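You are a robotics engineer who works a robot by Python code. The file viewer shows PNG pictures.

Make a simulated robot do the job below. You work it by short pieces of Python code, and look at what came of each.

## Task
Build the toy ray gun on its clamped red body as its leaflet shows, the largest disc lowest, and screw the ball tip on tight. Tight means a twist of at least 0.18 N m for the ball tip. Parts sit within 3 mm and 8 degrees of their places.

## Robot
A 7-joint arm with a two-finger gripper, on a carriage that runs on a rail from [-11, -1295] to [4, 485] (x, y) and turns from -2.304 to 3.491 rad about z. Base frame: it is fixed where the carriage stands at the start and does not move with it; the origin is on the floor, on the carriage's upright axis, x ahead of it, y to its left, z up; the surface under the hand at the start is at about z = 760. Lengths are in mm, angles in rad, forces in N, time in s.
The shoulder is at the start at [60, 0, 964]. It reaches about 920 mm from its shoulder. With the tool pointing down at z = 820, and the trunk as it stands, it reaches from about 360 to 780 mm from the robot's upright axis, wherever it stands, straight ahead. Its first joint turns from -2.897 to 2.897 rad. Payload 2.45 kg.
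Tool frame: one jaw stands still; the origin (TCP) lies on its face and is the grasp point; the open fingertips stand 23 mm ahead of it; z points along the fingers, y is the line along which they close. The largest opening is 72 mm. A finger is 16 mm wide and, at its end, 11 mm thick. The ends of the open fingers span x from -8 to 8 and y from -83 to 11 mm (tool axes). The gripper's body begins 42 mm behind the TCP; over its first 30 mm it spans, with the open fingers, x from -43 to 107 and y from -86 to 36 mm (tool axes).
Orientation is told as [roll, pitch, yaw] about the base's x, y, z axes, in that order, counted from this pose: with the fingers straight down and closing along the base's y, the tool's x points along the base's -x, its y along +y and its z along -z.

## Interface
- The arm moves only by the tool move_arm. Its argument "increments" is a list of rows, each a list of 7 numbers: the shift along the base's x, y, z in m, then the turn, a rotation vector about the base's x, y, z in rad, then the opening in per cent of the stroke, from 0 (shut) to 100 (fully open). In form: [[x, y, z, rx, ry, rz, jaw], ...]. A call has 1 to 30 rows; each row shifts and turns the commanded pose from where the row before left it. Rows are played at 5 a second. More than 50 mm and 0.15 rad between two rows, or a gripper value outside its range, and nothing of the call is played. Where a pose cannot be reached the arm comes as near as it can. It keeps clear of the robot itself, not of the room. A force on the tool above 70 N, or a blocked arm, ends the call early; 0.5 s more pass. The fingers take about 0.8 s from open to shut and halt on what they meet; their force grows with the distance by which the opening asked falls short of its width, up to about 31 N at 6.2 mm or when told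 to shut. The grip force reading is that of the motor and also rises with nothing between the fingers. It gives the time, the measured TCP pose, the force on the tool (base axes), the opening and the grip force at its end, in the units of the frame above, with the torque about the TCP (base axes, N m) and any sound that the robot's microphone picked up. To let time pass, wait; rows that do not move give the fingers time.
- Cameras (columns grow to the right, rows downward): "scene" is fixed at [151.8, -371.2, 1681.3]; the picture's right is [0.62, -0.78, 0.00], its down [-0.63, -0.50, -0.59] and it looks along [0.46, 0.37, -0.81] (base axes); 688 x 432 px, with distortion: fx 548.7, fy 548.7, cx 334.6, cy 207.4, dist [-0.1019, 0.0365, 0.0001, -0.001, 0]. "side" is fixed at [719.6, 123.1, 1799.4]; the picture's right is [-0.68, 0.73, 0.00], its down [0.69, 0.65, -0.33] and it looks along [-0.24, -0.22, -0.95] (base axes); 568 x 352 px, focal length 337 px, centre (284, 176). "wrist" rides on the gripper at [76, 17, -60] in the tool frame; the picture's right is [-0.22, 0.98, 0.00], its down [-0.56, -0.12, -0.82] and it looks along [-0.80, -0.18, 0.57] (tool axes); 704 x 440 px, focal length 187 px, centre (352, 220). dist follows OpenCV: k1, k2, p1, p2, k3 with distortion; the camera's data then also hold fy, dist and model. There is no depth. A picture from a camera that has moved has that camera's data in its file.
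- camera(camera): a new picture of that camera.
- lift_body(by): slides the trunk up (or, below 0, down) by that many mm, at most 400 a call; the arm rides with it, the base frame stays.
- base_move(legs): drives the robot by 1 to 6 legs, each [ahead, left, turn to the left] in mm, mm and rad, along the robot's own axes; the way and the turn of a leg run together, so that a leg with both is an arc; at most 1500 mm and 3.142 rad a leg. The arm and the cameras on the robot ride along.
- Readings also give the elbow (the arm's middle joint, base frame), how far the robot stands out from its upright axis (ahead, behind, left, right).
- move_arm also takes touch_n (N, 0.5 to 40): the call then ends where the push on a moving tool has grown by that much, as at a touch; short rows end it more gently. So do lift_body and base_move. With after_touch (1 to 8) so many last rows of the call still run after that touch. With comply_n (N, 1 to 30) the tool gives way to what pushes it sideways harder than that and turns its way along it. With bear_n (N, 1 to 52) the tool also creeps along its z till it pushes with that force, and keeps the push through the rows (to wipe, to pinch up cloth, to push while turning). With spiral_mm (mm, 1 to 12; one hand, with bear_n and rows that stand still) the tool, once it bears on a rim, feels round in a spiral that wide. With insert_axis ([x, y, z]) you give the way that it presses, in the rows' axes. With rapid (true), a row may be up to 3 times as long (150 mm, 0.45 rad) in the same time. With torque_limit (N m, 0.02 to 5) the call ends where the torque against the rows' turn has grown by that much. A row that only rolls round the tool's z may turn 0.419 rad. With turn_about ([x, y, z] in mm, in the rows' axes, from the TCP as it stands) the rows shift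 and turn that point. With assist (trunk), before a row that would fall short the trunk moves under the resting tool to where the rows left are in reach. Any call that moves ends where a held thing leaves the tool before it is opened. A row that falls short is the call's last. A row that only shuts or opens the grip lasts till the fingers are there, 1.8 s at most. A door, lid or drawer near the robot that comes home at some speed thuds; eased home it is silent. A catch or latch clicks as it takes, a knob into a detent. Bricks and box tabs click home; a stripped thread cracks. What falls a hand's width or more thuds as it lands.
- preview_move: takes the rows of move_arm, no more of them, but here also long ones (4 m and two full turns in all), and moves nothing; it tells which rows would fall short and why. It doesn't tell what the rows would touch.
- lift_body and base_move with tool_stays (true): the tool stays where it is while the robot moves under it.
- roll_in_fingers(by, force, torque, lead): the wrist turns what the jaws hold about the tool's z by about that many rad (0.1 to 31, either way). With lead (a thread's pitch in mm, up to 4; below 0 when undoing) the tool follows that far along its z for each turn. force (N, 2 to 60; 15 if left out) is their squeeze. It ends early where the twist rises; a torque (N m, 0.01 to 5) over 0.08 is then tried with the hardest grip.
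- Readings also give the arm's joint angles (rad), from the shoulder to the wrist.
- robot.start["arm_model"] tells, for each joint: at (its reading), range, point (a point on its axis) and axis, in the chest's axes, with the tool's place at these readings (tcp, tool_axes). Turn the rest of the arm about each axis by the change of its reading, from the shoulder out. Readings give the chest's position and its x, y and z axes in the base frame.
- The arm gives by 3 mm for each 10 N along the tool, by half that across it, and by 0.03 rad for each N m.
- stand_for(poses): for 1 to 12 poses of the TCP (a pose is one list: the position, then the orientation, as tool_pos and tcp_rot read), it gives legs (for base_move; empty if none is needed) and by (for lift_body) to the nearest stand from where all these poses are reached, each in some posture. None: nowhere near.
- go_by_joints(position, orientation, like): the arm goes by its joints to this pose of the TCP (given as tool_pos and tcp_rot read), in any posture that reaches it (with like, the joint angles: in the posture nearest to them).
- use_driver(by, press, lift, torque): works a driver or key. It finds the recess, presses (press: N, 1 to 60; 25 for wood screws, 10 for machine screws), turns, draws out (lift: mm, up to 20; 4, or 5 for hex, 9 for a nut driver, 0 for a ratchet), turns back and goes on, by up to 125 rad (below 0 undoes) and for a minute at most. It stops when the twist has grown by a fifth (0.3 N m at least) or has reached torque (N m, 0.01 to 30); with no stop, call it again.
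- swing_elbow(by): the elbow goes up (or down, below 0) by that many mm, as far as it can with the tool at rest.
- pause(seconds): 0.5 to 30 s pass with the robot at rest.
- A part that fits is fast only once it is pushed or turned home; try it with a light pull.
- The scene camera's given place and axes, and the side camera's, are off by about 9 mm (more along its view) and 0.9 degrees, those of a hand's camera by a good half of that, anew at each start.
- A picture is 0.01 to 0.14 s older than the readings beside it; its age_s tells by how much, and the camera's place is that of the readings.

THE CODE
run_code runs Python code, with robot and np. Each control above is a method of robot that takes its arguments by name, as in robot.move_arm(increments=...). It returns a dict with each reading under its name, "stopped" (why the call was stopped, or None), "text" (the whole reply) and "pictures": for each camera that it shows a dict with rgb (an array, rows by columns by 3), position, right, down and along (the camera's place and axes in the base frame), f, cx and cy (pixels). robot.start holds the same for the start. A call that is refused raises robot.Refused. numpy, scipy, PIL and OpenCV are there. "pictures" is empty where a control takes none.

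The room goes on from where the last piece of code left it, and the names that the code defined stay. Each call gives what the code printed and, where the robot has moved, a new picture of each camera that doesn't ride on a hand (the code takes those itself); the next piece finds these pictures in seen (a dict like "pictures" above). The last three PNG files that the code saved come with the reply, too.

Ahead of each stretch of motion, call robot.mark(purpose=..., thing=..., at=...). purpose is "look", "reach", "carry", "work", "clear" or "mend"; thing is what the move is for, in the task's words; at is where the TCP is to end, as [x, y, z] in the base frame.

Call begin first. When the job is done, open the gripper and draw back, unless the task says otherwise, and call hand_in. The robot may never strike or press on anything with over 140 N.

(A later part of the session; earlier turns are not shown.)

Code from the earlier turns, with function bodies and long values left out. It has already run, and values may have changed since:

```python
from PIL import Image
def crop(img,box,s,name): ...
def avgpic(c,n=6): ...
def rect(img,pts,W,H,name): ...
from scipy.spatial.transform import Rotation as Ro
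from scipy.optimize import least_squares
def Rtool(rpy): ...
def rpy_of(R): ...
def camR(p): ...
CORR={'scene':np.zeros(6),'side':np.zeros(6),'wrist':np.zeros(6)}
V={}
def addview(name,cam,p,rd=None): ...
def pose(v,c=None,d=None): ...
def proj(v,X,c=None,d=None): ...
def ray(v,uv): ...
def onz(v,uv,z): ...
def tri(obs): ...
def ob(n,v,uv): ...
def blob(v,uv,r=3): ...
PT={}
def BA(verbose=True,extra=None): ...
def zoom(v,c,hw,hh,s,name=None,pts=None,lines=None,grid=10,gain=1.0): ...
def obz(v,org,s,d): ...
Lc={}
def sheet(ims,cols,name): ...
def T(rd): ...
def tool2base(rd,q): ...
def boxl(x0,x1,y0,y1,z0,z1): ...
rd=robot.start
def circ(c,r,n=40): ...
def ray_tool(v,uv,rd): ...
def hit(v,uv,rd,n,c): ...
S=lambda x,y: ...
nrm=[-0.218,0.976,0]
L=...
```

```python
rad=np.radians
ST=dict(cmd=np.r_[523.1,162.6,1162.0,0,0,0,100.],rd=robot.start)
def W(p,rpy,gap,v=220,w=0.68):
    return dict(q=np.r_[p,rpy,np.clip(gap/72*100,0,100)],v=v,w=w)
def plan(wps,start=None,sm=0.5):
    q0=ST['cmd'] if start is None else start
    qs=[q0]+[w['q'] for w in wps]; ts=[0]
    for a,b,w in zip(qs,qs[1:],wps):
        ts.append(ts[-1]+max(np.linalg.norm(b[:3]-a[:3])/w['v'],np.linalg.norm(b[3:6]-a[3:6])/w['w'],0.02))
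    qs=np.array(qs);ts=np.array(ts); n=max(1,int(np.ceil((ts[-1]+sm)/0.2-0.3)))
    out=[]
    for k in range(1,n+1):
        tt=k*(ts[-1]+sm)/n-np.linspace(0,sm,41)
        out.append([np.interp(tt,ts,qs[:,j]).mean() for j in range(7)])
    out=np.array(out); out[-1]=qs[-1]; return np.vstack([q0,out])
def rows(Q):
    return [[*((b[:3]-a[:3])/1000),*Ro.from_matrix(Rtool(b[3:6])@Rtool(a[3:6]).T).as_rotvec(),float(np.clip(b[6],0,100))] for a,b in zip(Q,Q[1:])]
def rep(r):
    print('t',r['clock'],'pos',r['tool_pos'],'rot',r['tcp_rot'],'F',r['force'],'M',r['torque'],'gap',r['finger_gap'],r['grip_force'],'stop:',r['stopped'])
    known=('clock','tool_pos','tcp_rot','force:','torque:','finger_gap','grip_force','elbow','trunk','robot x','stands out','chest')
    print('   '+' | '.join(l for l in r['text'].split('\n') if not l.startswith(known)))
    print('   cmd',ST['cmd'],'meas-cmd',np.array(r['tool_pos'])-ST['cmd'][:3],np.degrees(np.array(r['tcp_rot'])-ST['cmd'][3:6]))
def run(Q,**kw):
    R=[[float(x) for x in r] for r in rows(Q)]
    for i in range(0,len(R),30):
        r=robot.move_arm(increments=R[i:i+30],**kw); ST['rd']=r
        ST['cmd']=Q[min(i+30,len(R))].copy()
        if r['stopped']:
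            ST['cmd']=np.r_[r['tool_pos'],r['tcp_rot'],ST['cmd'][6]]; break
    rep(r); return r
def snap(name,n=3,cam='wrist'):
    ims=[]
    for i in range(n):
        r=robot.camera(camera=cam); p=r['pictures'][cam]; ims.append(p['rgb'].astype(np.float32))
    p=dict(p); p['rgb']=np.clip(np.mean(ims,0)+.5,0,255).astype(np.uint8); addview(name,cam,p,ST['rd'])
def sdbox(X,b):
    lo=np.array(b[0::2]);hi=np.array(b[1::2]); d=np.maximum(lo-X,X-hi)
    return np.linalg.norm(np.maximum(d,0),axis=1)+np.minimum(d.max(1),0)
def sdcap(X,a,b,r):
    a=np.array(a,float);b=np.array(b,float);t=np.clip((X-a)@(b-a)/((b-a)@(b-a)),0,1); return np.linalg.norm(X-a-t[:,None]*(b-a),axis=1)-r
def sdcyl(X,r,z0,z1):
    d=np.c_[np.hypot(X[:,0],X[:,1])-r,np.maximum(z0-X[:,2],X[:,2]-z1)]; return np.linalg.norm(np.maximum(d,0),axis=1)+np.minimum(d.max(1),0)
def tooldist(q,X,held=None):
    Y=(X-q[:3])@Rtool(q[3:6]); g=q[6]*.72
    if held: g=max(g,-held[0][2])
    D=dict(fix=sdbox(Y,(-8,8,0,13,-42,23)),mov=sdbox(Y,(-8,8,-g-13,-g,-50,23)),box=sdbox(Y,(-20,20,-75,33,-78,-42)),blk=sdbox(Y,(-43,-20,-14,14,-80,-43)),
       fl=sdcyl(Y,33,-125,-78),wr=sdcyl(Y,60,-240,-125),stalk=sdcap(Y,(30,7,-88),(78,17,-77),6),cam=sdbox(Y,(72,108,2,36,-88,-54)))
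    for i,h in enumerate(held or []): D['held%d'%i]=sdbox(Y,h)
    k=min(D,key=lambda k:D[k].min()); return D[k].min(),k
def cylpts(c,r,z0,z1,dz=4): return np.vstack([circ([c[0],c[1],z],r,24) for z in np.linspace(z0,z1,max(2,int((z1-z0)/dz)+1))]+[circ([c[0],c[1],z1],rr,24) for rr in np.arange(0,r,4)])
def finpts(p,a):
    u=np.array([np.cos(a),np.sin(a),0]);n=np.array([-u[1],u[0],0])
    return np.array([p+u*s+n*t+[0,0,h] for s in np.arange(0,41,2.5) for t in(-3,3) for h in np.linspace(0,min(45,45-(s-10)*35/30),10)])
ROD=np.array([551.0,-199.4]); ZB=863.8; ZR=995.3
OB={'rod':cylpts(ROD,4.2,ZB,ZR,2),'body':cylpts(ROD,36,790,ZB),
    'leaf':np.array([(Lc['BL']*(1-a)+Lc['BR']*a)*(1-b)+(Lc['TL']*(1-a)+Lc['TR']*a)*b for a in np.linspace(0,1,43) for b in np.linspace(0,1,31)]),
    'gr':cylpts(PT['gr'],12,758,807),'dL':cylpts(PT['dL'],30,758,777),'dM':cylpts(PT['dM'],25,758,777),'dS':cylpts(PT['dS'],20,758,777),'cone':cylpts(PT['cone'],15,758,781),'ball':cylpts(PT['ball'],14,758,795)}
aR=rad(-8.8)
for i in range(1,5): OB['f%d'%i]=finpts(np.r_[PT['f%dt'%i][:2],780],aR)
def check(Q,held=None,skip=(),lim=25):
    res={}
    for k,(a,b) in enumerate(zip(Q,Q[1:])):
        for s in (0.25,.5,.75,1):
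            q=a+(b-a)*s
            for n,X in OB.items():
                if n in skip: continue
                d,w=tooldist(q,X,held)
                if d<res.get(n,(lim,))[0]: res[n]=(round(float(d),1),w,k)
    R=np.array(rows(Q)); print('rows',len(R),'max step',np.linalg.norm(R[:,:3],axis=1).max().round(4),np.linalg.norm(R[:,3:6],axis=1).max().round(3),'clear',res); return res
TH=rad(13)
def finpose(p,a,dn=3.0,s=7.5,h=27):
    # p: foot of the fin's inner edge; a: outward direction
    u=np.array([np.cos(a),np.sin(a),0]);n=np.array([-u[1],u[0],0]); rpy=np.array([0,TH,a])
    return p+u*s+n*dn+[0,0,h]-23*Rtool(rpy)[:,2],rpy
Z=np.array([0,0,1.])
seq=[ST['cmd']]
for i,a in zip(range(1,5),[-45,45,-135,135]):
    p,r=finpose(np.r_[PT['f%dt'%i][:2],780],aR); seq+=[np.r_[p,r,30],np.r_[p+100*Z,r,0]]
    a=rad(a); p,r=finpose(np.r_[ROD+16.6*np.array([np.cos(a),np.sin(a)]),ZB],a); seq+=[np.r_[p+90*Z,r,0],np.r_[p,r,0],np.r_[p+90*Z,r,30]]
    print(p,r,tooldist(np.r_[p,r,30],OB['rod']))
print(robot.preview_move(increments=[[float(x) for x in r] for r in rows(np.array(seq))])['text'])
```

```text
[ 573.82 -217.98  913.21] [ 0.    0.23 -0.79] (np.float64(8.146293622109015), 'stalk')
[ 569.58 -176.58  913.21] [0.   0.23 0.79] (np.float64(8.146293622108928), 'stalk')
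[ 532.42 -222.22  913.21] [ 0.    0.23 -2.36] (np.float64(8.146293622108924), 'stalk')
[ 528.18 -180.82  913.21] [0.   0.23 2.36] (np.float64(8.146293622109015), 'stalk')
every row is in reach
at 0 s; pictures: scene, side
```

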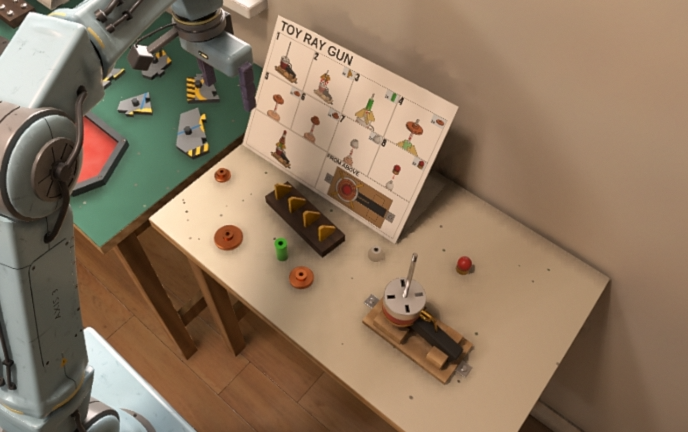

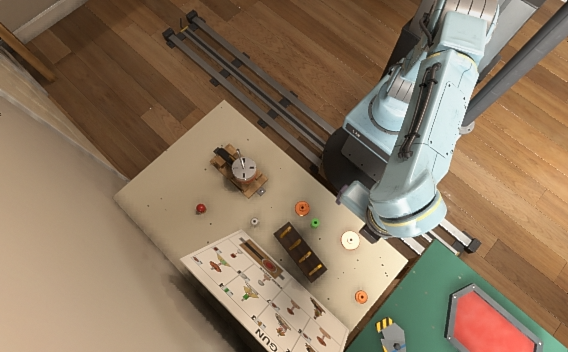

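```python
F1=np.r_[PT['f1t'][:2],780]
pg,rg=finpose(F1,aR)
ph,_=finpose(F1,aR,dn=6,h=27+35)
Q=plan([W(ph+40*Z,rg,22),W(ph,rg,22,v=150)])
res=check(Q,lim=60)
robot.mark(purpose='reach',thing='first fin',at=[float(x) for x in pg])
run(Q); snap('w1')
allp=[PT[n] for n in PT if n!='ztab']
zoom('w1',(352,220),352,220,2.2,'a.png',pts=allp,grid=50)
zoom('w1',F1+[10,0,20],70,50,10,'b.png',pts=allp);
```

```text
rows 11 max step 0.0429 0.039 clear {'f1': (16.3, 'fix', 10), 'f2': (27.8, 'fix', 10)}
t 2.7 pos [595.0, 20.2, 864.2] rot [0.001, 0.229, -0.15] F [0.3, 0.3, 0.2] M [0.01, 0.03, 0.01] gap 21.8 0.1 stop: None
   joint angles: [-0.002, 0.77, 0.031, 1.532, -0.325, 1.251, -0.183] | joints allow a turn about the tool's z of: [5.061, -3.316]
   cmd [595.05  18.53 864.41   0.     0.23  -0.15  30.56] meas-cmd [-0.05  1.67 -0.21] [0.06 0.12 0.21]
a.png w1 origin 0 0 scale 2.2
b.png w1 origin 278 107 scale 10
at 3 s; pictures: scene, side, a.png, b.png
```

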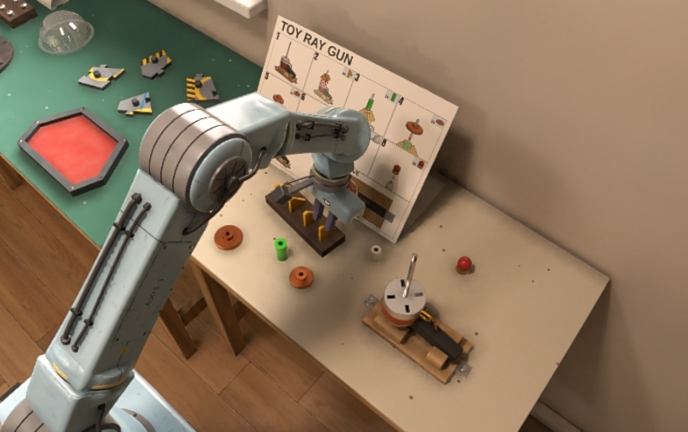

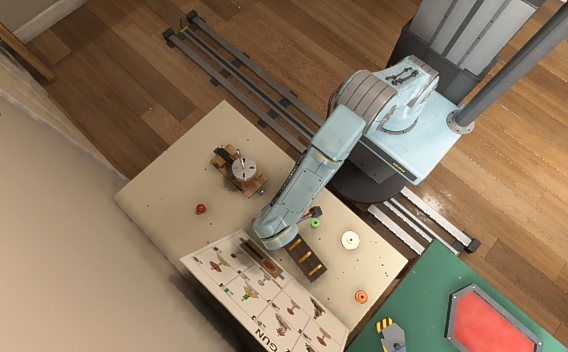

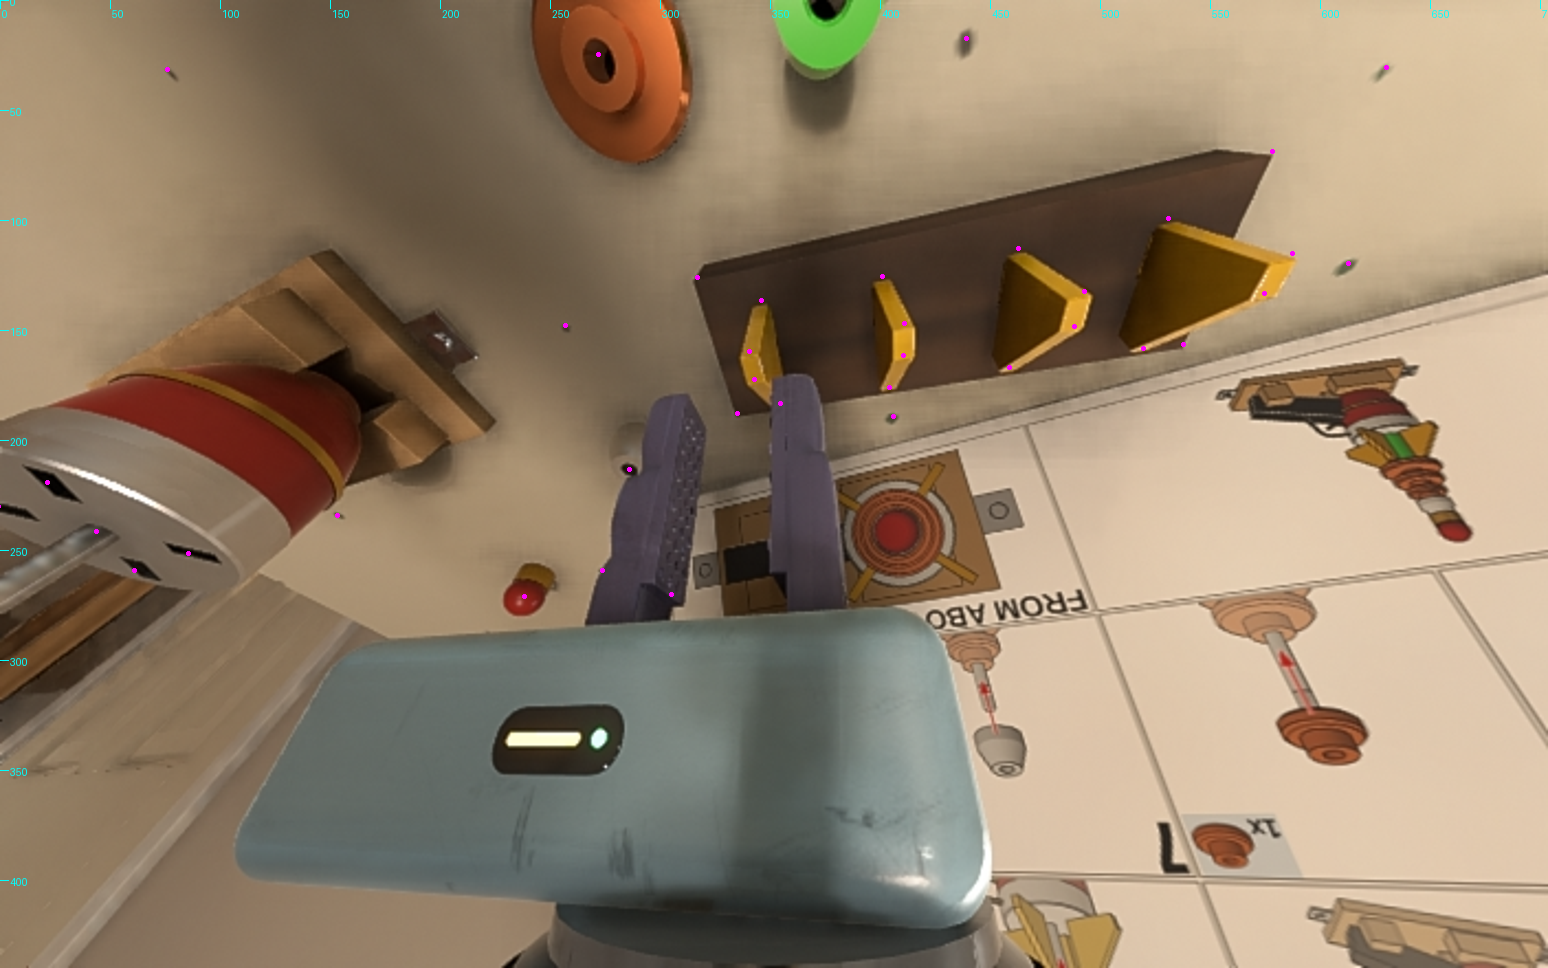

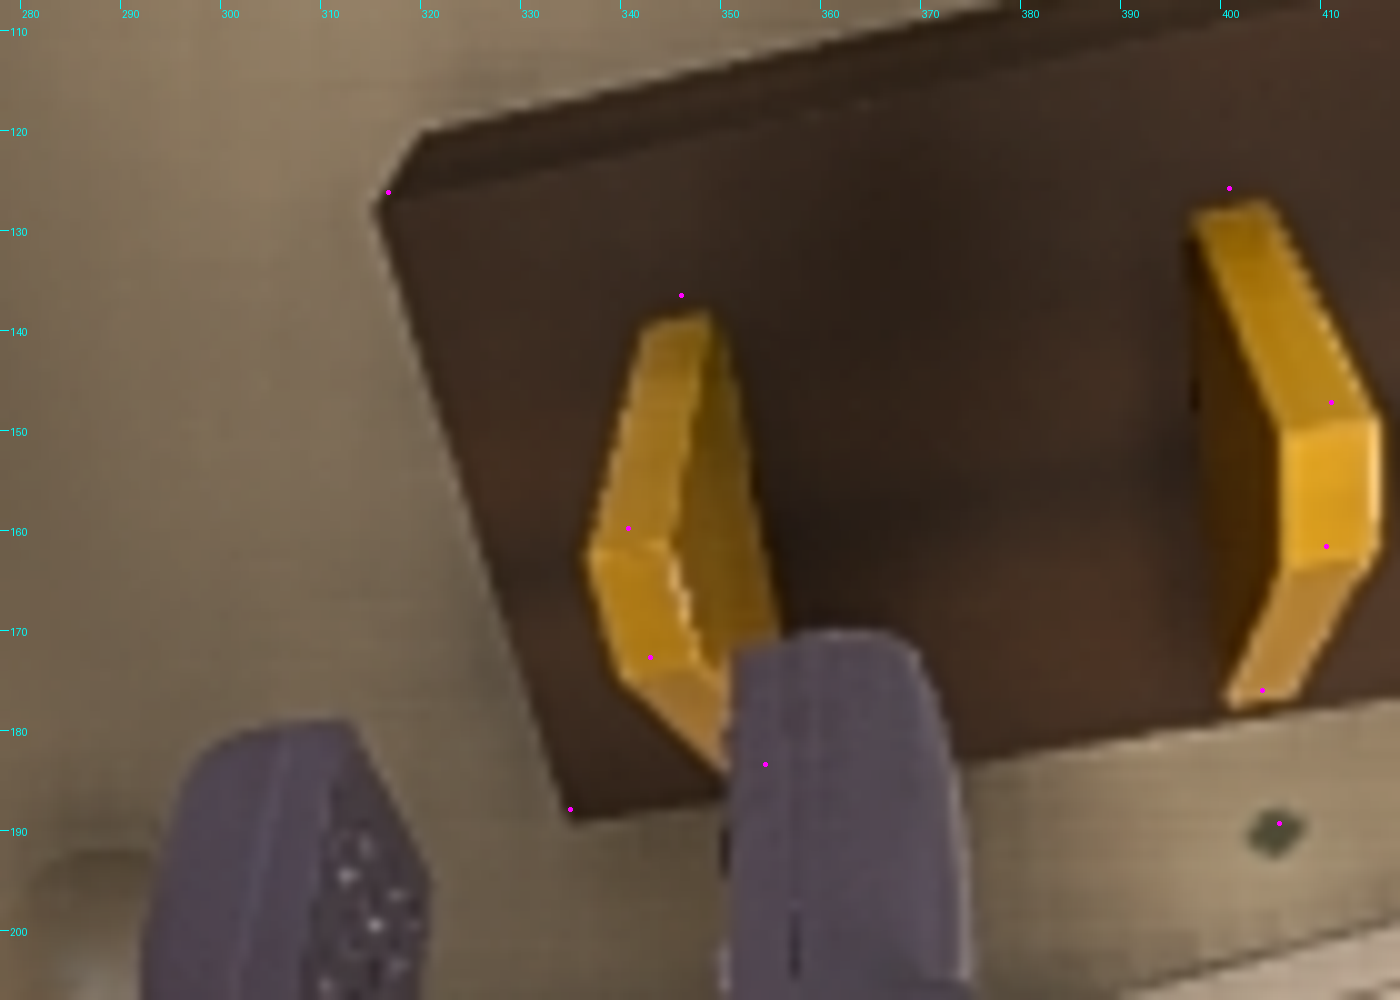

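```python
zoom('w1',(520,120),80,58,9,'a.png',gain=1.3)
sheet([zoom('w1',(60,240),60,35,10),zoom('w1',(270,40),60,40,9)],1,'b.png')
im=Image.fromarray(V['w1']['p']['rgb'][150:440,360:704][::-1,::-1].copy()); im.resize((344*4,290*4),Image.LANCZOS).save('c.png')
for n in PT:
    if n[0]=='k':
        q=proj('w1',PT[n])[0]
        if 5<q[0]<699 and 5<q[1]<435: print(n,q,blob('w1',q+[-.5,1],6))
```

```text
a.png w1 origin 440 62 scale 9
None w1 origin 0 205 scale 10
None w1 origin 210 0 scale 9
k1 [612.92 119.94] [612.02 121.55]
k2 [630.01  30.63] [628.39  33.16]
k6 [439.14  17.31] [439.08  19.73]
k7 [405.94 189.31] [405.6  190.26]
k8 [256.98 148.06] [257.52 149.36]
k9 [76.27 31.47] [78.24 33.94]
k10 [305.19 270.04] [302.85 274.76]
k11 [273.86 259.28] [273.68 264.99]
k12 [153.64 234.3 ] [150.22 229.32]
at 3 s; pictures: a.png, b.png, c.png
```

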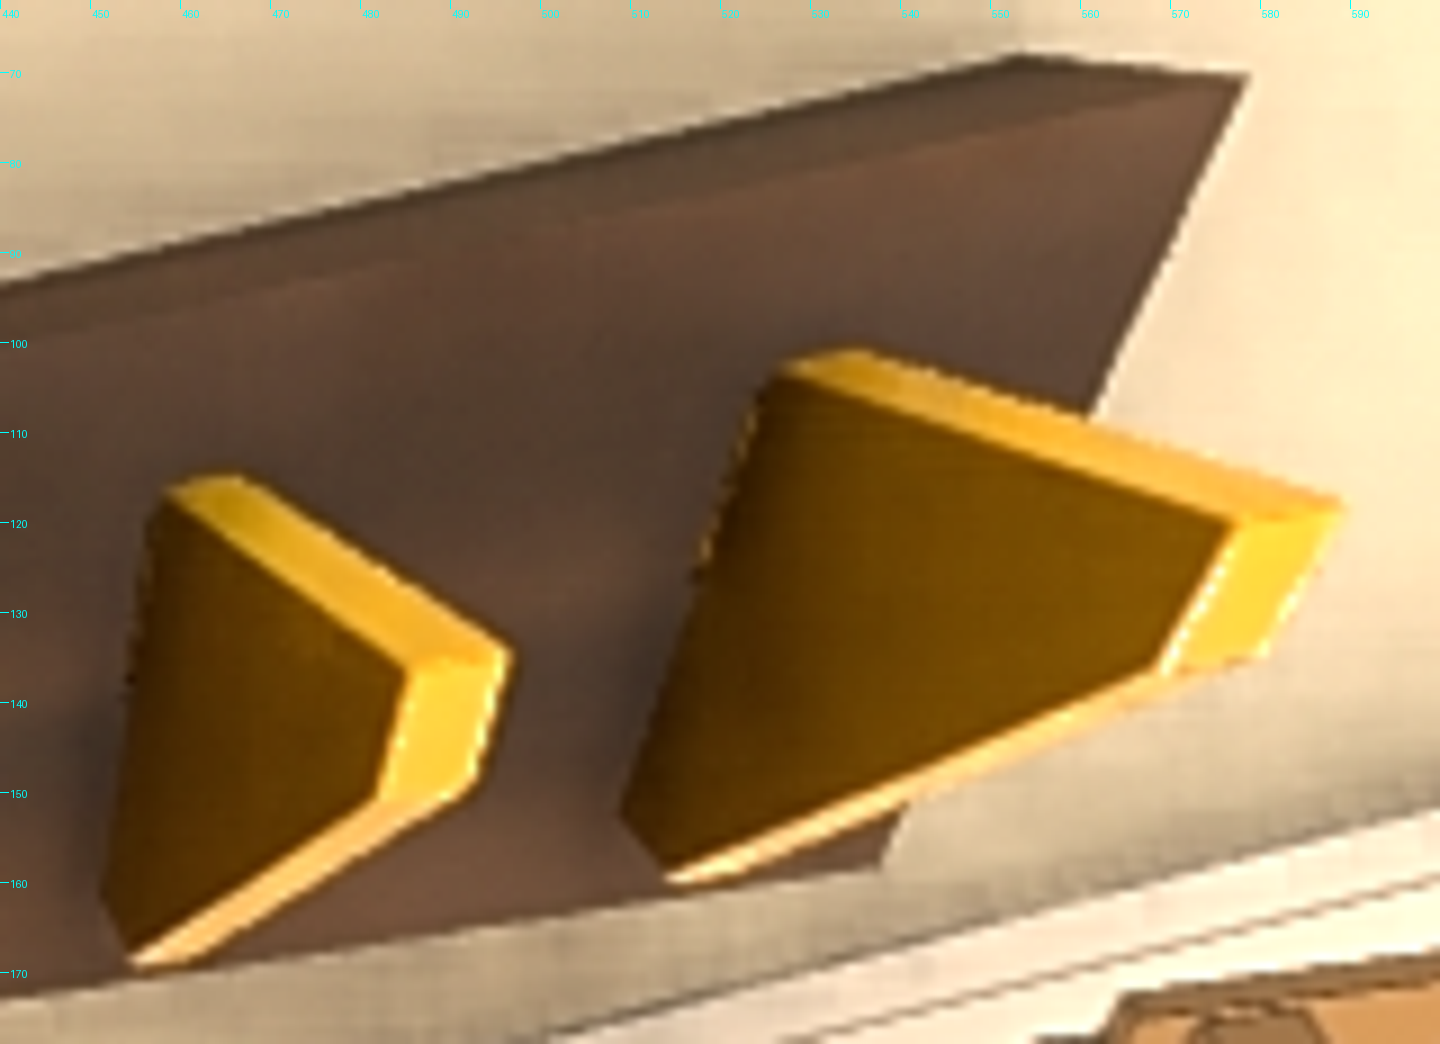

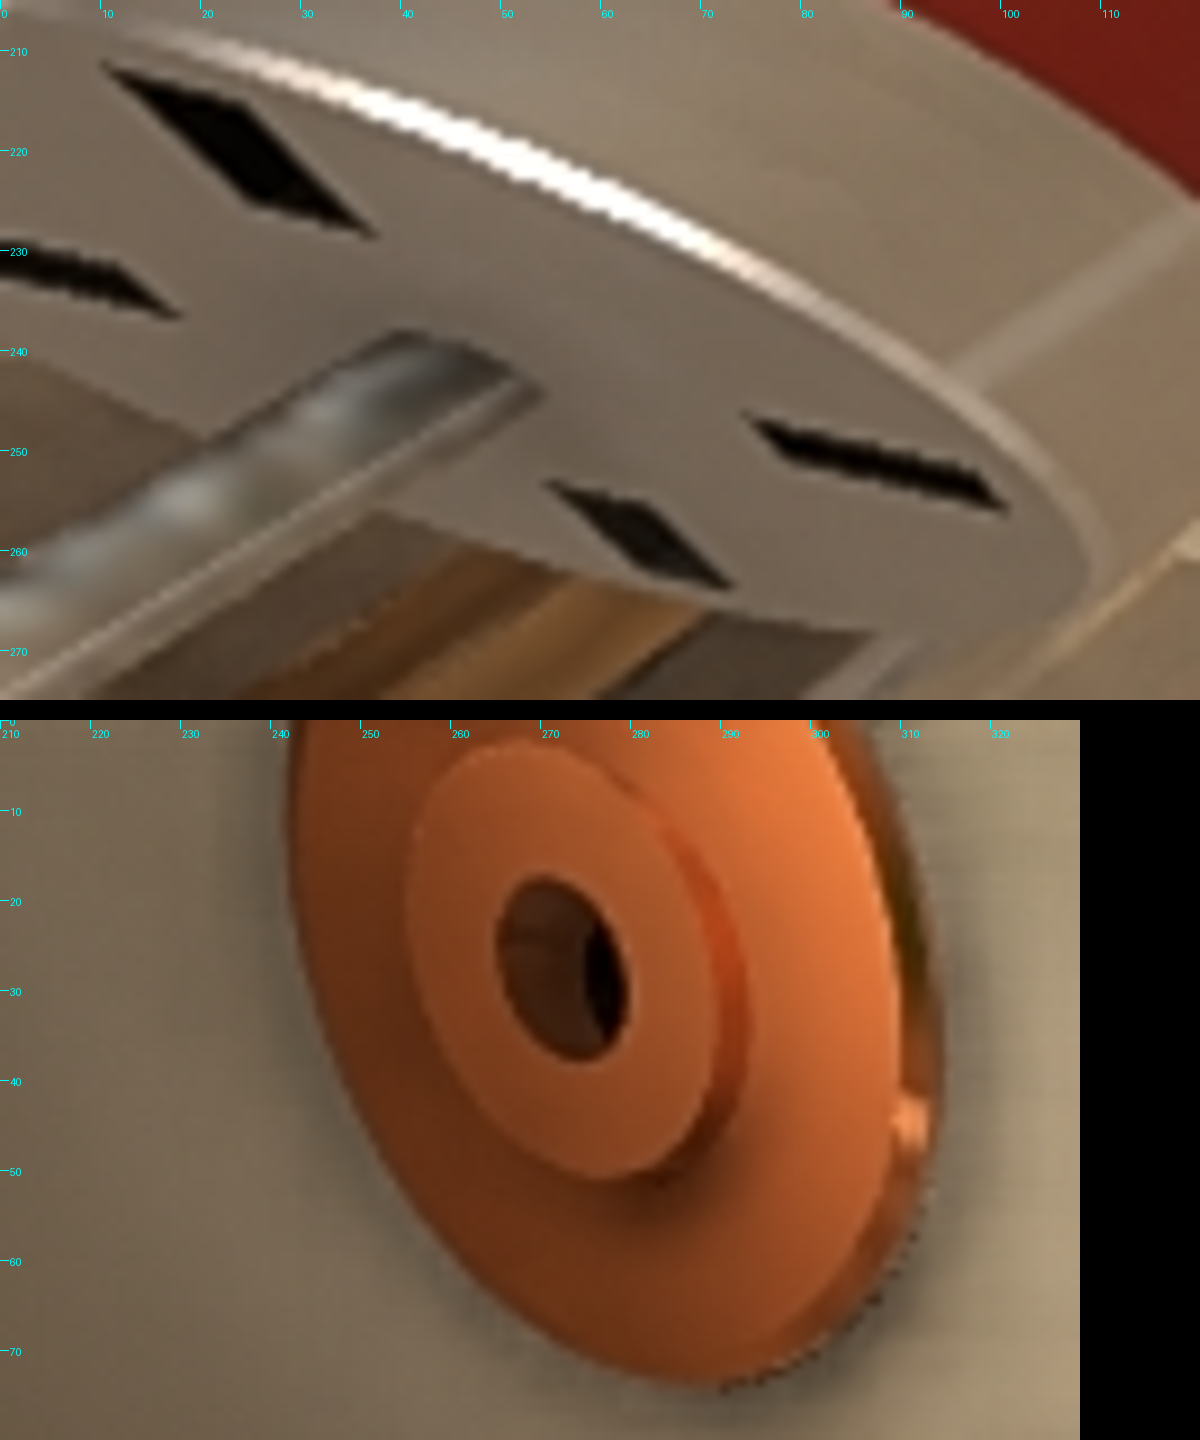

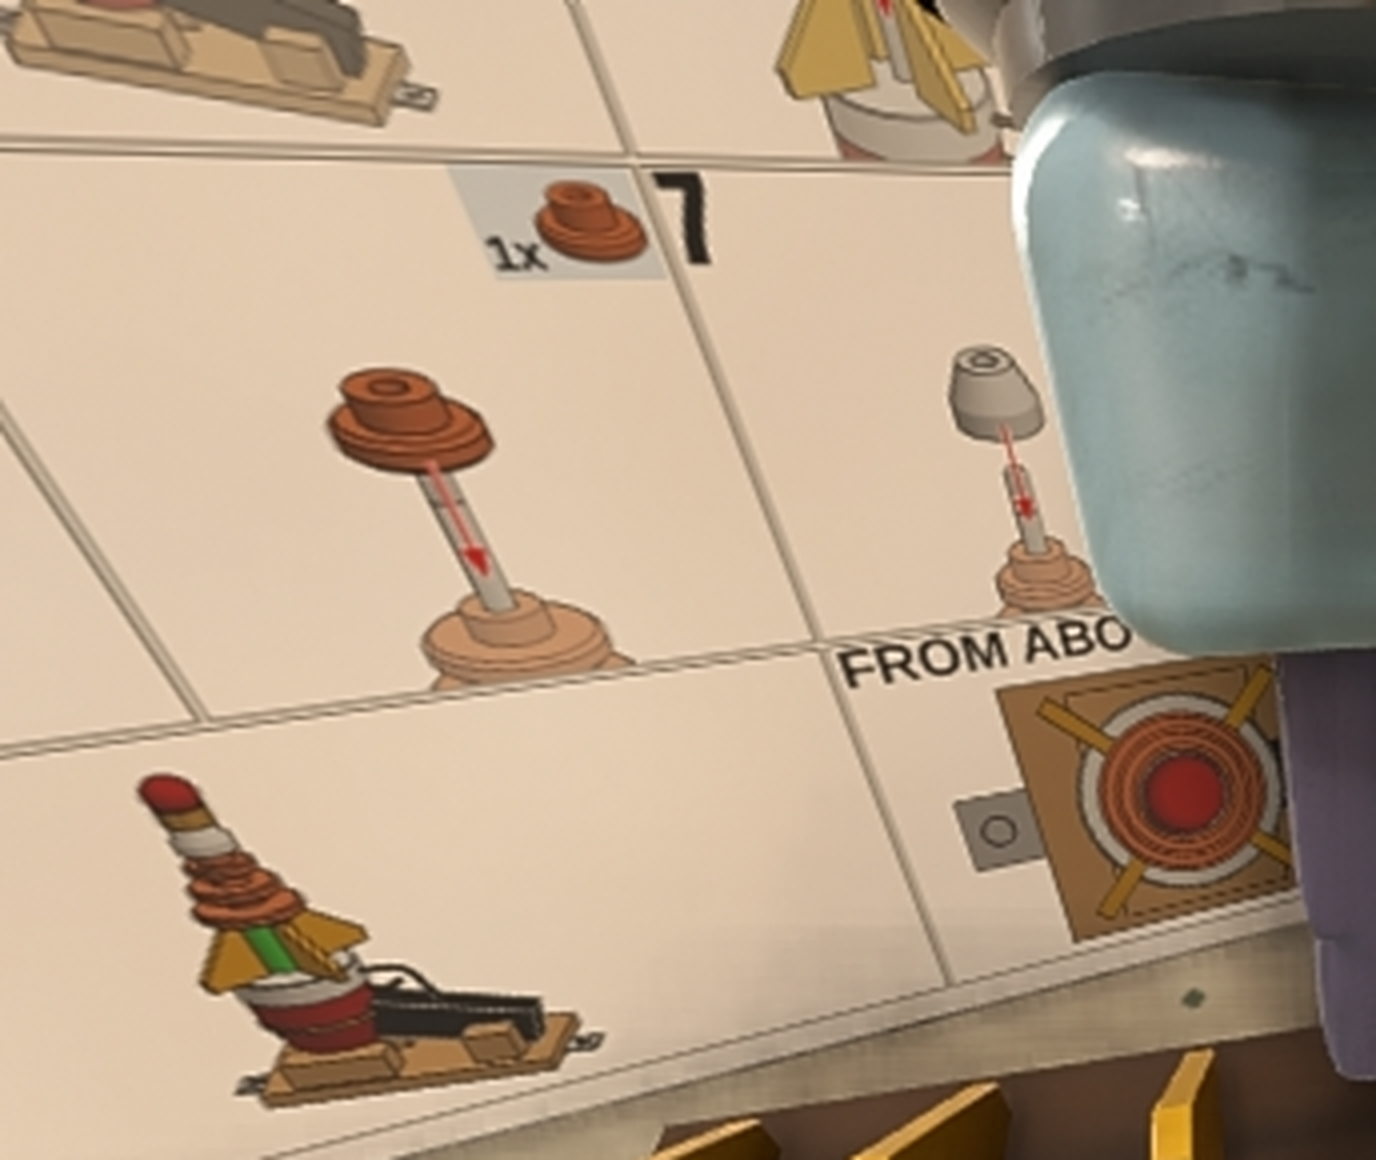

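```python
obz('w1',(278,107),10,dict(f1b=(677,318),f1t=(628,545),f1o=(660,672),f2b=(1231,207),f2t=(1330,421),f2o=(1328,562),f2p=(1262,703),rk4=(372,207),rk3=(570,826)))
obz('w1',(440,62),9,dict(f3b=(202,478),f3t=(461,657),f3o=(428,793),f3p=(165,965),f4b=(822,355),f4t=(1293,513),f4o=(1210,668),f4p=(697,882),rk1=(1250,73),rk2=(880,868)))
obz('w1',(0,205),10,dict(sB=(243,153),sA=(877,463),sD=(640,535)))
ob('dM','w1',(210+563/9,(970-720)/9)); ob('ball','w1',(524/2.2,598/2.2))
for n in ['k1','k2','k6','k7','k8','k9']: ob(n,'w1',blob('w1',proj('w1',PT[n])[0]+[-.5,1.5],6))
ob('k12','w1',blob('w1',(154.5,234.6),2))
BA()
for q in [(98,60),(245,100),(385,243),(243,205),(735,408),(970,468),(1012,515),(788,464),(540,479),(645,503),(742,592),(642,568)]:
    print(onz('w1',(q[0]/10,205+q[1]/10),np.mean([PT[s][2] for s in('sA','sB','sD')])))
print('fin width',np.linalg.norm(onz('w1',(278+128.2,107+42.9),PT['f2t'][2])-onz('w1',(278+138,107+41.2),PT['f2t'][2])))
```

```text
sc rms 0.13 []
si rms 0.18 []
w0 rms 0.18 []
w1 rms 0.08 []
ztab 757.4522651245619 2.2309590303724938
scene [-0.15 -7.21 -2.92] [-0.15 -0.2  -0.78] sd [3.21 2.99 3.04] [0.14 0.18 0.19]
side [-2.49  0.65  6.63] [-0.21 -0.08  0.53] sd [3.55 3.49 3.43] [0.19 0.19 0.22]
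wrist [-1.09 -0.22 -3.66] [-0.29 -0.06 -0.02] sd [2.44 2.16 2.53] [0.12 0.16 0.17]
dS [585.34 291.92 776.43] [3.2  2.67 2.61]
dL [481.93 167.09 776.23] [2.82 2.57 2.63]
gr [520.17  57.15 805.96] [2.7  2.45 2.36]
dM [506.19  -4.99 776.04] [2.62 2.43 2.28]
cone [638.08 -83.36 780.06] [2.9  2.62 2.47]
ball [ 719.69 -233.33  780.7 ] [3.09 2.88 2.37]
rodT [ 552.24 -200.59  994.75] [2.65 2.46 2.18]
rodB [ 552.15 -201.2   863.08] [2.68 2.55 2.31]
sA [ 568.84 -184.11  862.84] [2.69 2.54 2.17]
sB [ 535.51 -183.92  862.73] [2.62 2.51 2.15]
sC [ 535.23 -217.46  862.54] [2.65 2.54 2.26]
sD [ 568.33 -217.84  862.76] [2.7  2.57 2.18]
f1b [583.14  13.55 779.34] [2.8  2.49 2.45]
f1t [582.74  13.64 823.52] [2.77 2.47 2.31]
f1o [591.84  12.1  823.88] [2.81 2.49 2.35]
f1p [621.64   7.56 789.38] [2.91 2.57 2.46]
f2b [590.38  58.36 778.95] [2.87 2.5  2.55]
f2t [589.67  58.14 823.97] [2.83 2.48 2.34]
f2o [598.55  56.48 824.73] [2.88 2.5  2.44]
f2p [629.27  52.24 789.15] [2.94 2.54 2.39]
f3b [596.63 102.69 780.55] [2.93 2.54 2.5 ]
f3t [596.67 102.44 824.35] [2.88 2.51 2.28]
f3o [605.32 101.04 824.88] [2.93 2.54 2.35]
f3p [636.01  96.68 789.79] [3.   2.56 2.38]
f4b [603.8 147.3 780.5] [2.99 2.59 2.39]
f4t [604.1  146.99 823.99] [2.95 2.54 2.23]
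f4o [613.   145.59 824.2 ] [2.98 2.58 2.27]
f4p [643.53 141.15 789.15] [3.06 2.59 2.32]
rk1 [594.18 170.73 780.76] [2.98 2.57 2.29]
rk2 [654.23 162.5  779.59] [3.11 2.63 2.33]
rk3 [625.84 -15.68 779.89] [2.89 2.56 2.43]
rk4 [566.61  -6.53 779.68] [2.74 2.48 2.38]
[ 528.4  -180.81  862.78]
[ 533.29 -176.4   862.78]
[ 543.16 -186.98  862.78]
[ 537.95 -191.48  862.78]
[ 561.35 -186.41  862.78]
[ 571.49 -177.44  862.78]
[ 576.24 -181.81  862.78]
[ 566.61 -191.57  862.78]
[ 561.29 -214.96  862.78]
[ 565.8  -210.62  862.78]
[ 575.57 -219.86  862.78]
[ 570.82 -223.9   862.78]
fin width 5.885757457298171
at 3 s; pictures: none, as the robot has not moved
```

```python
# nominal wrist mount in tool axes
Ms=[];
for v in('w0','w1'):
    R,t=T(V[v]['rd']); Ms.append((R.T@V[v]['R'],R.T@(V[v]['t']-t))); print(Ms[-1][1],Ro.from_matrix(Ms[-1][0]).as_rotvec()*57.3)
RM=Ro.from_matrix([m[0] for m in Ms]).mean().as_matrix(); tM=np.mean([m[1] for m in Ms],0)
def toolview(v):
    return dict(V[v],R=RM,t=tM,d=np.zeros(6))
def truetool(v):
    # tool pose that fits the picture
    w=V[v]; R=Ro.from_rotvec(w['d'][3:]).as_matrix()@w['R']@RM.T; Rc,tc=pose(w)
    return R,tc-R@(tM+RM@CORR['wrist'][:3])
V['t0']=toolview('w0');V['t1']=toolview('w1')
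def fl(g): return boxl(-8,8,0,11,-30,23)+boxl(-8,8,-g-11,-g,-30,23)
sheet([zoom('t1',(335,225),50,62,8,lines=fl(22),gain=1.4),zoom('t0',(215,235),45,62,8,lines=fl(72),gain=1.4)],2,'a.png')
sheet([zoom('t1',(335,225),50,62,8,gain=1.4),zoom('t0',(215,235),45,62,8,gain=1.4)],2,'b.png')
```

```text
[ 75.16  17.69 -59.32] [-39.06 -48.77  93.85]
[ 74.58  16.68 -58.48] [-39.18 -48.73  93.63]
None t1 origin 285 163 scale 8
None t0 origin 170 173 scale 8
None t1 origin 285 163 scale 8
None t0 origin 170 173 scale 8
at 3 s; pictures: a.png, b.png
```

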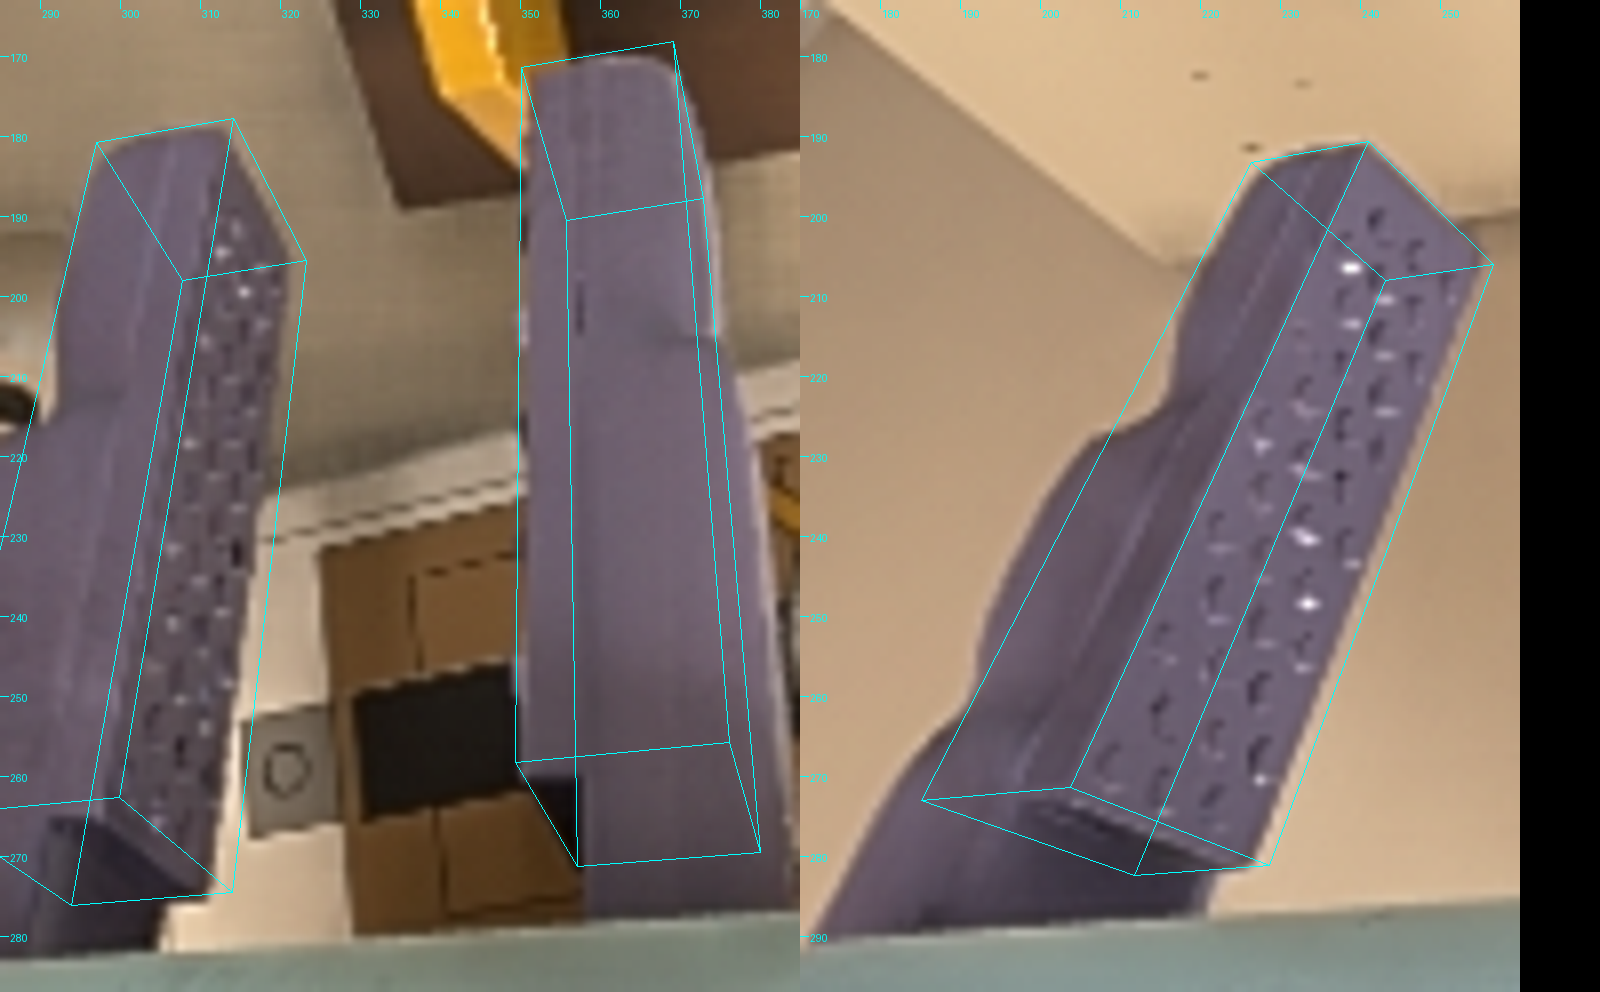

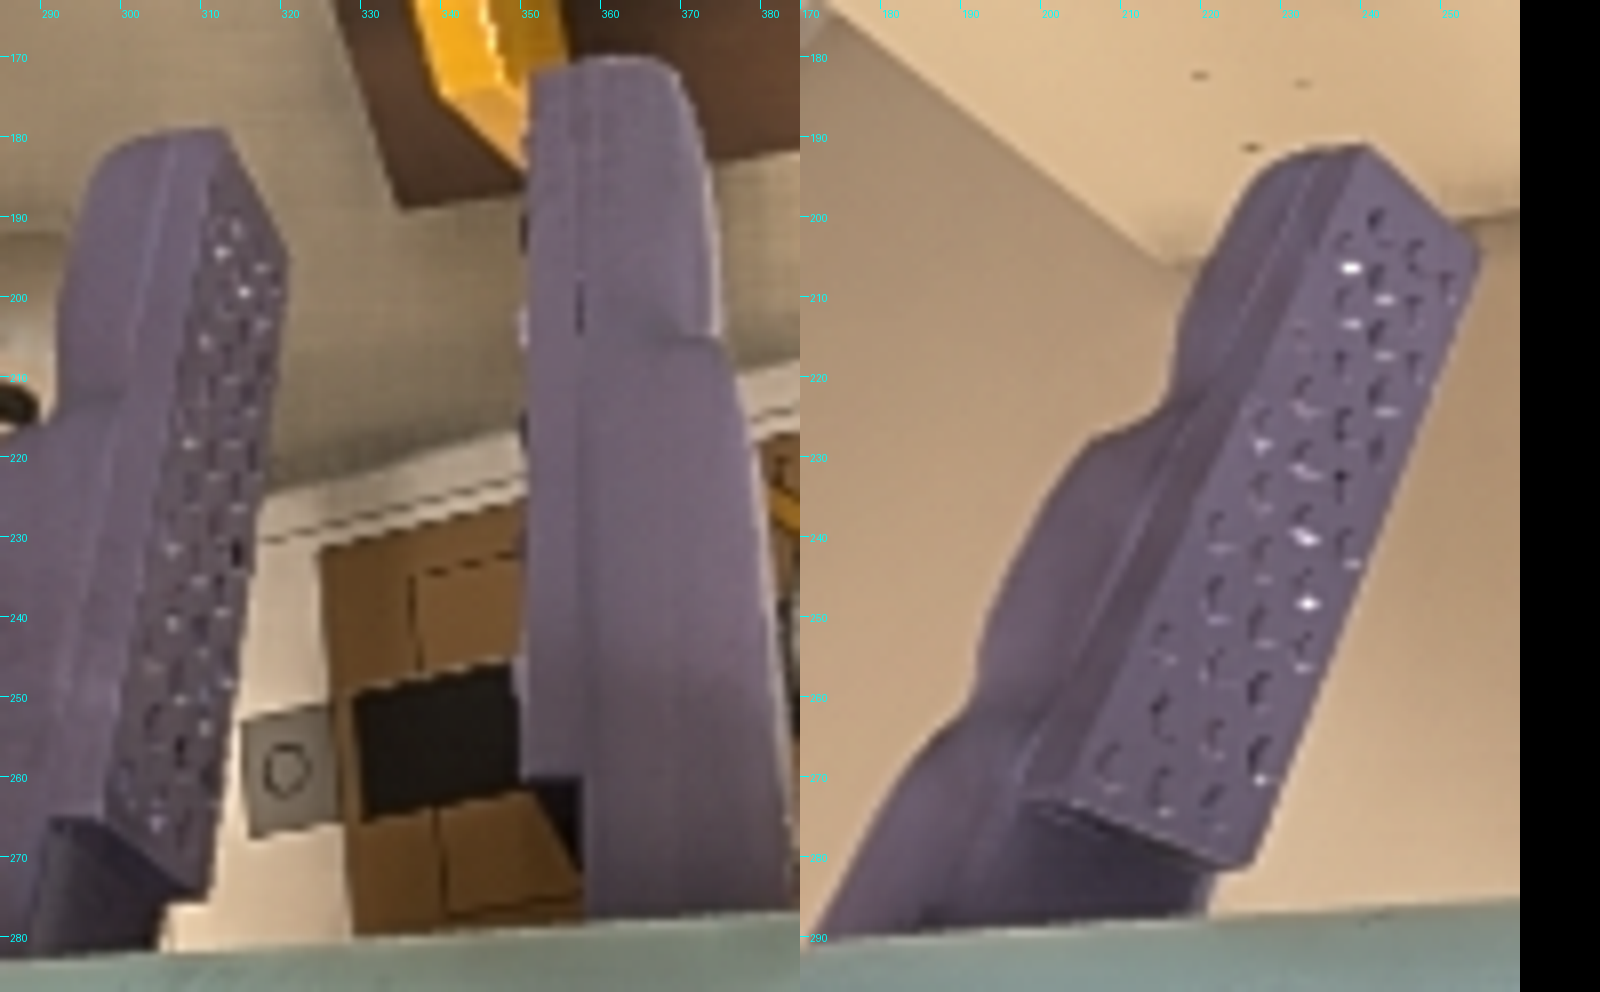

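```python
r=robot.camera(camera='wrist'); print({k:v for k,v in r.items() if k!='pictures'}); print(r['pictures']['wrist']['position'],V['w1']['t'])
R,t=truetool('w1'); print('tool by picture',t,np.degrees(rpy_of(R)),'cmd',ST['cmd'][:3],np.degrees(ST['cmd'][3:6]),V['w1']['d'])
print('w0',truetool('w0')[1],np.degrees(rpy_of(truetool('w0')[0])))
for n in['f1b','f1t','f1o','f1p','f2t','f2p']: print(n,R.T@(PT[n]-t))
d=PT['f4t']-PT['f1t']; print(np.degrees(np.arctan2(-d[0],d[1])),[np.degrees(np.arctan2(*(PT['f%dp'%i]-PT['f%dt'%i])[[1,0]])) for i in range(1,5)])
print(tool2base(ST['rd'],[76,17,-60]),tool2base(robot.start,[76,17,-60]))
```

```text
{'stopped': None, 'text': 'taken', 'taken': ''}
[538.8  45.5 938.1] [538.8  45.5 938.1]
tool by picture [595.1   19.78 863.76] [ 0.05 13.11 -8.47] cmd [595.05  18.53 864.41] [ 0.  13.  -8.8] [-0.08 -0.01  0.02 -0.    0.    0.  ]
w0 [ 522.43  163.38 1162.44] [-0.03 -0.01 -0.01]
f1b [-8.53 -8.   84.68]
f1t [ 1.9  -7.93 41.75]
f1o [-7.01 -8.11 39.3 ]
f1p [-44.19  -8.23  66.06]
f2t [ 1.71 37.11 41.29]
f2p [-45.18  37.08  66.11]
-9.104048729868463 [np.float64(-8.884037030120659), np.float64(-8.476689691190568), np.float64(-8.323927580543586), np.float64(-8.41838346577862)]
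[[537.82  45.97 939.9 ]] [[ 446.67  179.91 1221.98]]
at 3 s; pictures: none, as the robot has not moved
```

```python
tM=np.array([75.7,16.93,-59.7])
def fuse(v):
    w=V[v]; R,t=T(w['rd'])
    w['R']=Ro.from_matrix([camR(w['p']),R@RM]).mean().as_matrix(); w['t']=(np.array(w['p']['position'])+t+R@tM)/2
for v in('w0','w1'): fuse(v)
_snap=snap
def snap(name,n=3,cam='wrist'):
    _snap(name,n,cam)
    if cam=='wrist': fuse(name); V['t'+name[1:]]=toolview(name)
V['t0']=toolview('w0');V['t1']=toolview('w1')
FUV=np.array([(351.0,171.75),(312.9,178.75),(321.5,195.1),(240.75,190.9),(255.9,204.5),(350.1,260.25),(297.9,264.9),(311,275.9),(202.9,272.6),(225.9,282.1)])
def FX(w,e,zp): return np.array([(w,e,23),(w,-22-e,23),(-w,-22-e,23),(w,-72-e,23),(-w,-72-e,23),(w,e,zp),(w,-22-e,zp),(-w,-22-e,zp),(w,-72-e,zp),(-w,-72-e,zp)])
s=least_squares(lambda x:(proj('t0',FX(*x[3:]),np.r_[x[:3],CORR['wrist'][3:]])-FUV).ravel(),np.r_[CORR['wrist'][:3],8,.6,-30.5])
print(s.x,s.fun,0.3*np.sqrt(np.diag(np.linalg.inv(s.jac.T@s.jac))))
FXX=FX(*s.x[3:])
def ex(X,C): return (proj('t0',FXX,C['wrist'])-FUV).ravel()/0.5
BA(extra=ex)
R,t=truetool('w1'); print('tool by picture',t,np.degrees(rpy_of(R)),'cmd',ST['cmd'][:3])
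for n in['f1b','f1t','f1o','f1p']: print(n,R.T@(PT[n]-t))
```

```text
[ -0.06   0.07  -3.98   7.45   0.81 -31.57] [-0.24 -0.05 -0.17 -0.38 -0.14 -0.37  0.2   0.08 -0.5   0.61  0.16 -0.03 -0.08 -0.06  0.21 -0.3   0.06  0.59  0.3  -0.06] [0.08 0.11 0.32 0.08 0.08 0.19]
sc rms 0.13 []
si rms 0.18 []
w0 rms 0.18 []
w1 rms 0.08 []
ztab 758.909828231688 0.7080475316227581
scene [ 0.17 -8.87 -1.91] [-0.18 -0.28 -0.88] sd [2.6  2.36 2.12] [0.13 0.15 0.14]
side [-1.58  1.28  6.87] [-0.2  -0.09  0.4 ] sd [3.03 3.11 1.84] [0.18 0.18 0.16]
wrist [-0.21  0.04 -4.07] [-0.26  0.01 -0.15] sd [0.23 0.21 0.3 ] [0.1  0.12 0.11]
dS [584.39 292.52 777.8 ] [1.09 0.83 1.54]
dL [481.46 167.67 777.68] [0.9  0.93 1.62]
gr [519.91  58.01 807.37] [0.61 0.59 1.15]
dM [506.1   -4.03 777.48] [0.51 0.57 0.93]
cone [637.94 -81.98 781.47] [0.8  0.78 1.23]
ball [ 719.76 -231.5   782.06] [1.01 1.08 0.92]
rodT [ 552.63 -199.17  995.85] [0.78 0.88 0.72]
rodB [ 552.48 -199.79  864.4 ] [0.8  0.89 1.01]
sA [ 569.11 -182.7   864.14] [0.68 0.84 0.6 ]
sB [ 535.83 -182.59  864.05] [0.67 0.83 0.59]
sC [ 535.63 -216.07  863.88] [0.8  0.9  0.91]
sD [ 568.67 -216.37  864.07] [0.76 0.89 0.61]
f1b [582.88  14.65 780.74] [0.64 0.55 1.25]
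f1t [582.5   14.76 824.84] [0.59 0.52 1.  ]
f1o [591.6   13.24 825.19] [0.66 0.54 1.08]
f1p [621.31   8.75 790.78] [0.79 0.71 1.25]
f2b [589.99  59.4  780.36] [0.73 0.51 1.43]
f2t [589.3   59.19 825.33] [0.66 0.47 1.07]
f2o [598.17  57.55 826.08] [0.78 0.48 1.24]
f2p [628.82  53.39 790.53] [0.77 0.53 1.1 ]
f3b [596.11 103.66 781.97] [0.77 0.62 1.34]
f3t [596.18 103.4  825.69] [0.67 0.54 0.9 ]
f3o [604.82 102.03 826.21] [0.76 0.6  1.05]
f3p [635.44  97.75 791.16] [0.82 0.58 1.09]
f4b [603.18 148.19 781.89] [0.79 0.72 1.11]
f4t [603.51 147.88 825.31] [0.7  0.61 0.77]
f4o [612.4  146.52 825.5 ] [0.76 0.68 0.85]
f4p [642.85 142.15 790.5 ] [0.83 0.64 0.94]
rk1 [593.52 171.56 782.15] [0.76 0.66 0.9 ]
rk2 [653.48 163.48 780.93] [0.87 0.68 0.94]
rk3 [625.58 -14.43 781.26] [0.77 0.65 1.16]
rk4 [566.42  -5.43 781.07] [0.57 0.58 1.11]
tool by picture [595.37  20.04 863.49] [ 0.06 13.12 -8.48] cmd [595.05  18.53 864.41]
f1b [-7.52 -7.25 83.21]
f1t [ 2.87 -7.16 40.35]
f1o [-6.03 -7.32 37.91]
f1p [-43.11  -7.4   64.61]
at 3 s; pictures: none, as the robot has not moved
```

```python
def sync(v):
    R,t=truetool(v); e=rpy_of(R); e[2]+=2*np.pi*np.round((ST['cmd'][5]-e[2])/2/np.pi); ST['cmd']=np.r_[t,e,ST['cmd'][6]]
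def grip(gap):
    q=ST['cmd'].copy(); q[6]=gap/72*100; return run(np.array([ST['cmd'],q]))
sync('w1'); aR=rad(-8.7)
F1=np.r_[PT['f1t'][:2],PT['f1t'][2]-45]
pg,rg=finpose(F1,aR,dn=3.2); p1,_=finpose(F1,aR,dn=5,h=33)
Q=plan([W(p1,rg,22,v=80),W(pg,rg,18,v=25)],sm=.3); check(Q)
run(Q); r=grip(0); snap('w2')
zoom('w2',(345,190),70,60,9,'a.png',pts=[PT[n] for n in PT if n!='ztab']);
```

```text
rows 5 max step 0.0125 0.002 clear {'f1': (0.6, 'fix', 4), 'f2': (22.3, 'fix', 1)}
t 4.1 pos [596.1, 14.5, 830.8] rot [-0.001, 0.228, -0.155] F [-0.7, -0.1, -0.1] M [0.0, 0.01, 0.01] gap 18.0 0.1 stop: None
   joint angles: [0.003, 0.82, 0.028, 1.55, -0.3, 1.168, -0.157] | joints allow a turn about the tool's z of: [5.061, -3.316]
   cmd [595.51  16.01 829.25   0.     0.23  -0.15  25.  ] meas-cmd [ 0.59 -1.51  1.55] [-0.06  0.06 -0.18]
t 4.8 pos [596.2, 14.5, 830.7] rot [-0.001, 0.228, -0.155] F [0.1, 0.8, -0.1] M [-0.03, -0.01, -0.03] gap 6.1 29.7 stop: None
   mean force: [-0.38, -0.15, -0.04] | joint angles: [0.003, 0.82, 0.028, 1.55, -0.3, 1.168, -0.157] | joints allow a turn about the tool's z of: [5.061, -3.316]
   cmd [595.51  16.01 829.25   0.     0.23  -0.15   0.  ] meas-cmd [ 0.69 -1.51  1.45] [-0.06  0.06 -0.18]
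a.png w2 origin 275 130 scale 9
at 5 s; pictures: scene, side, a.png
```

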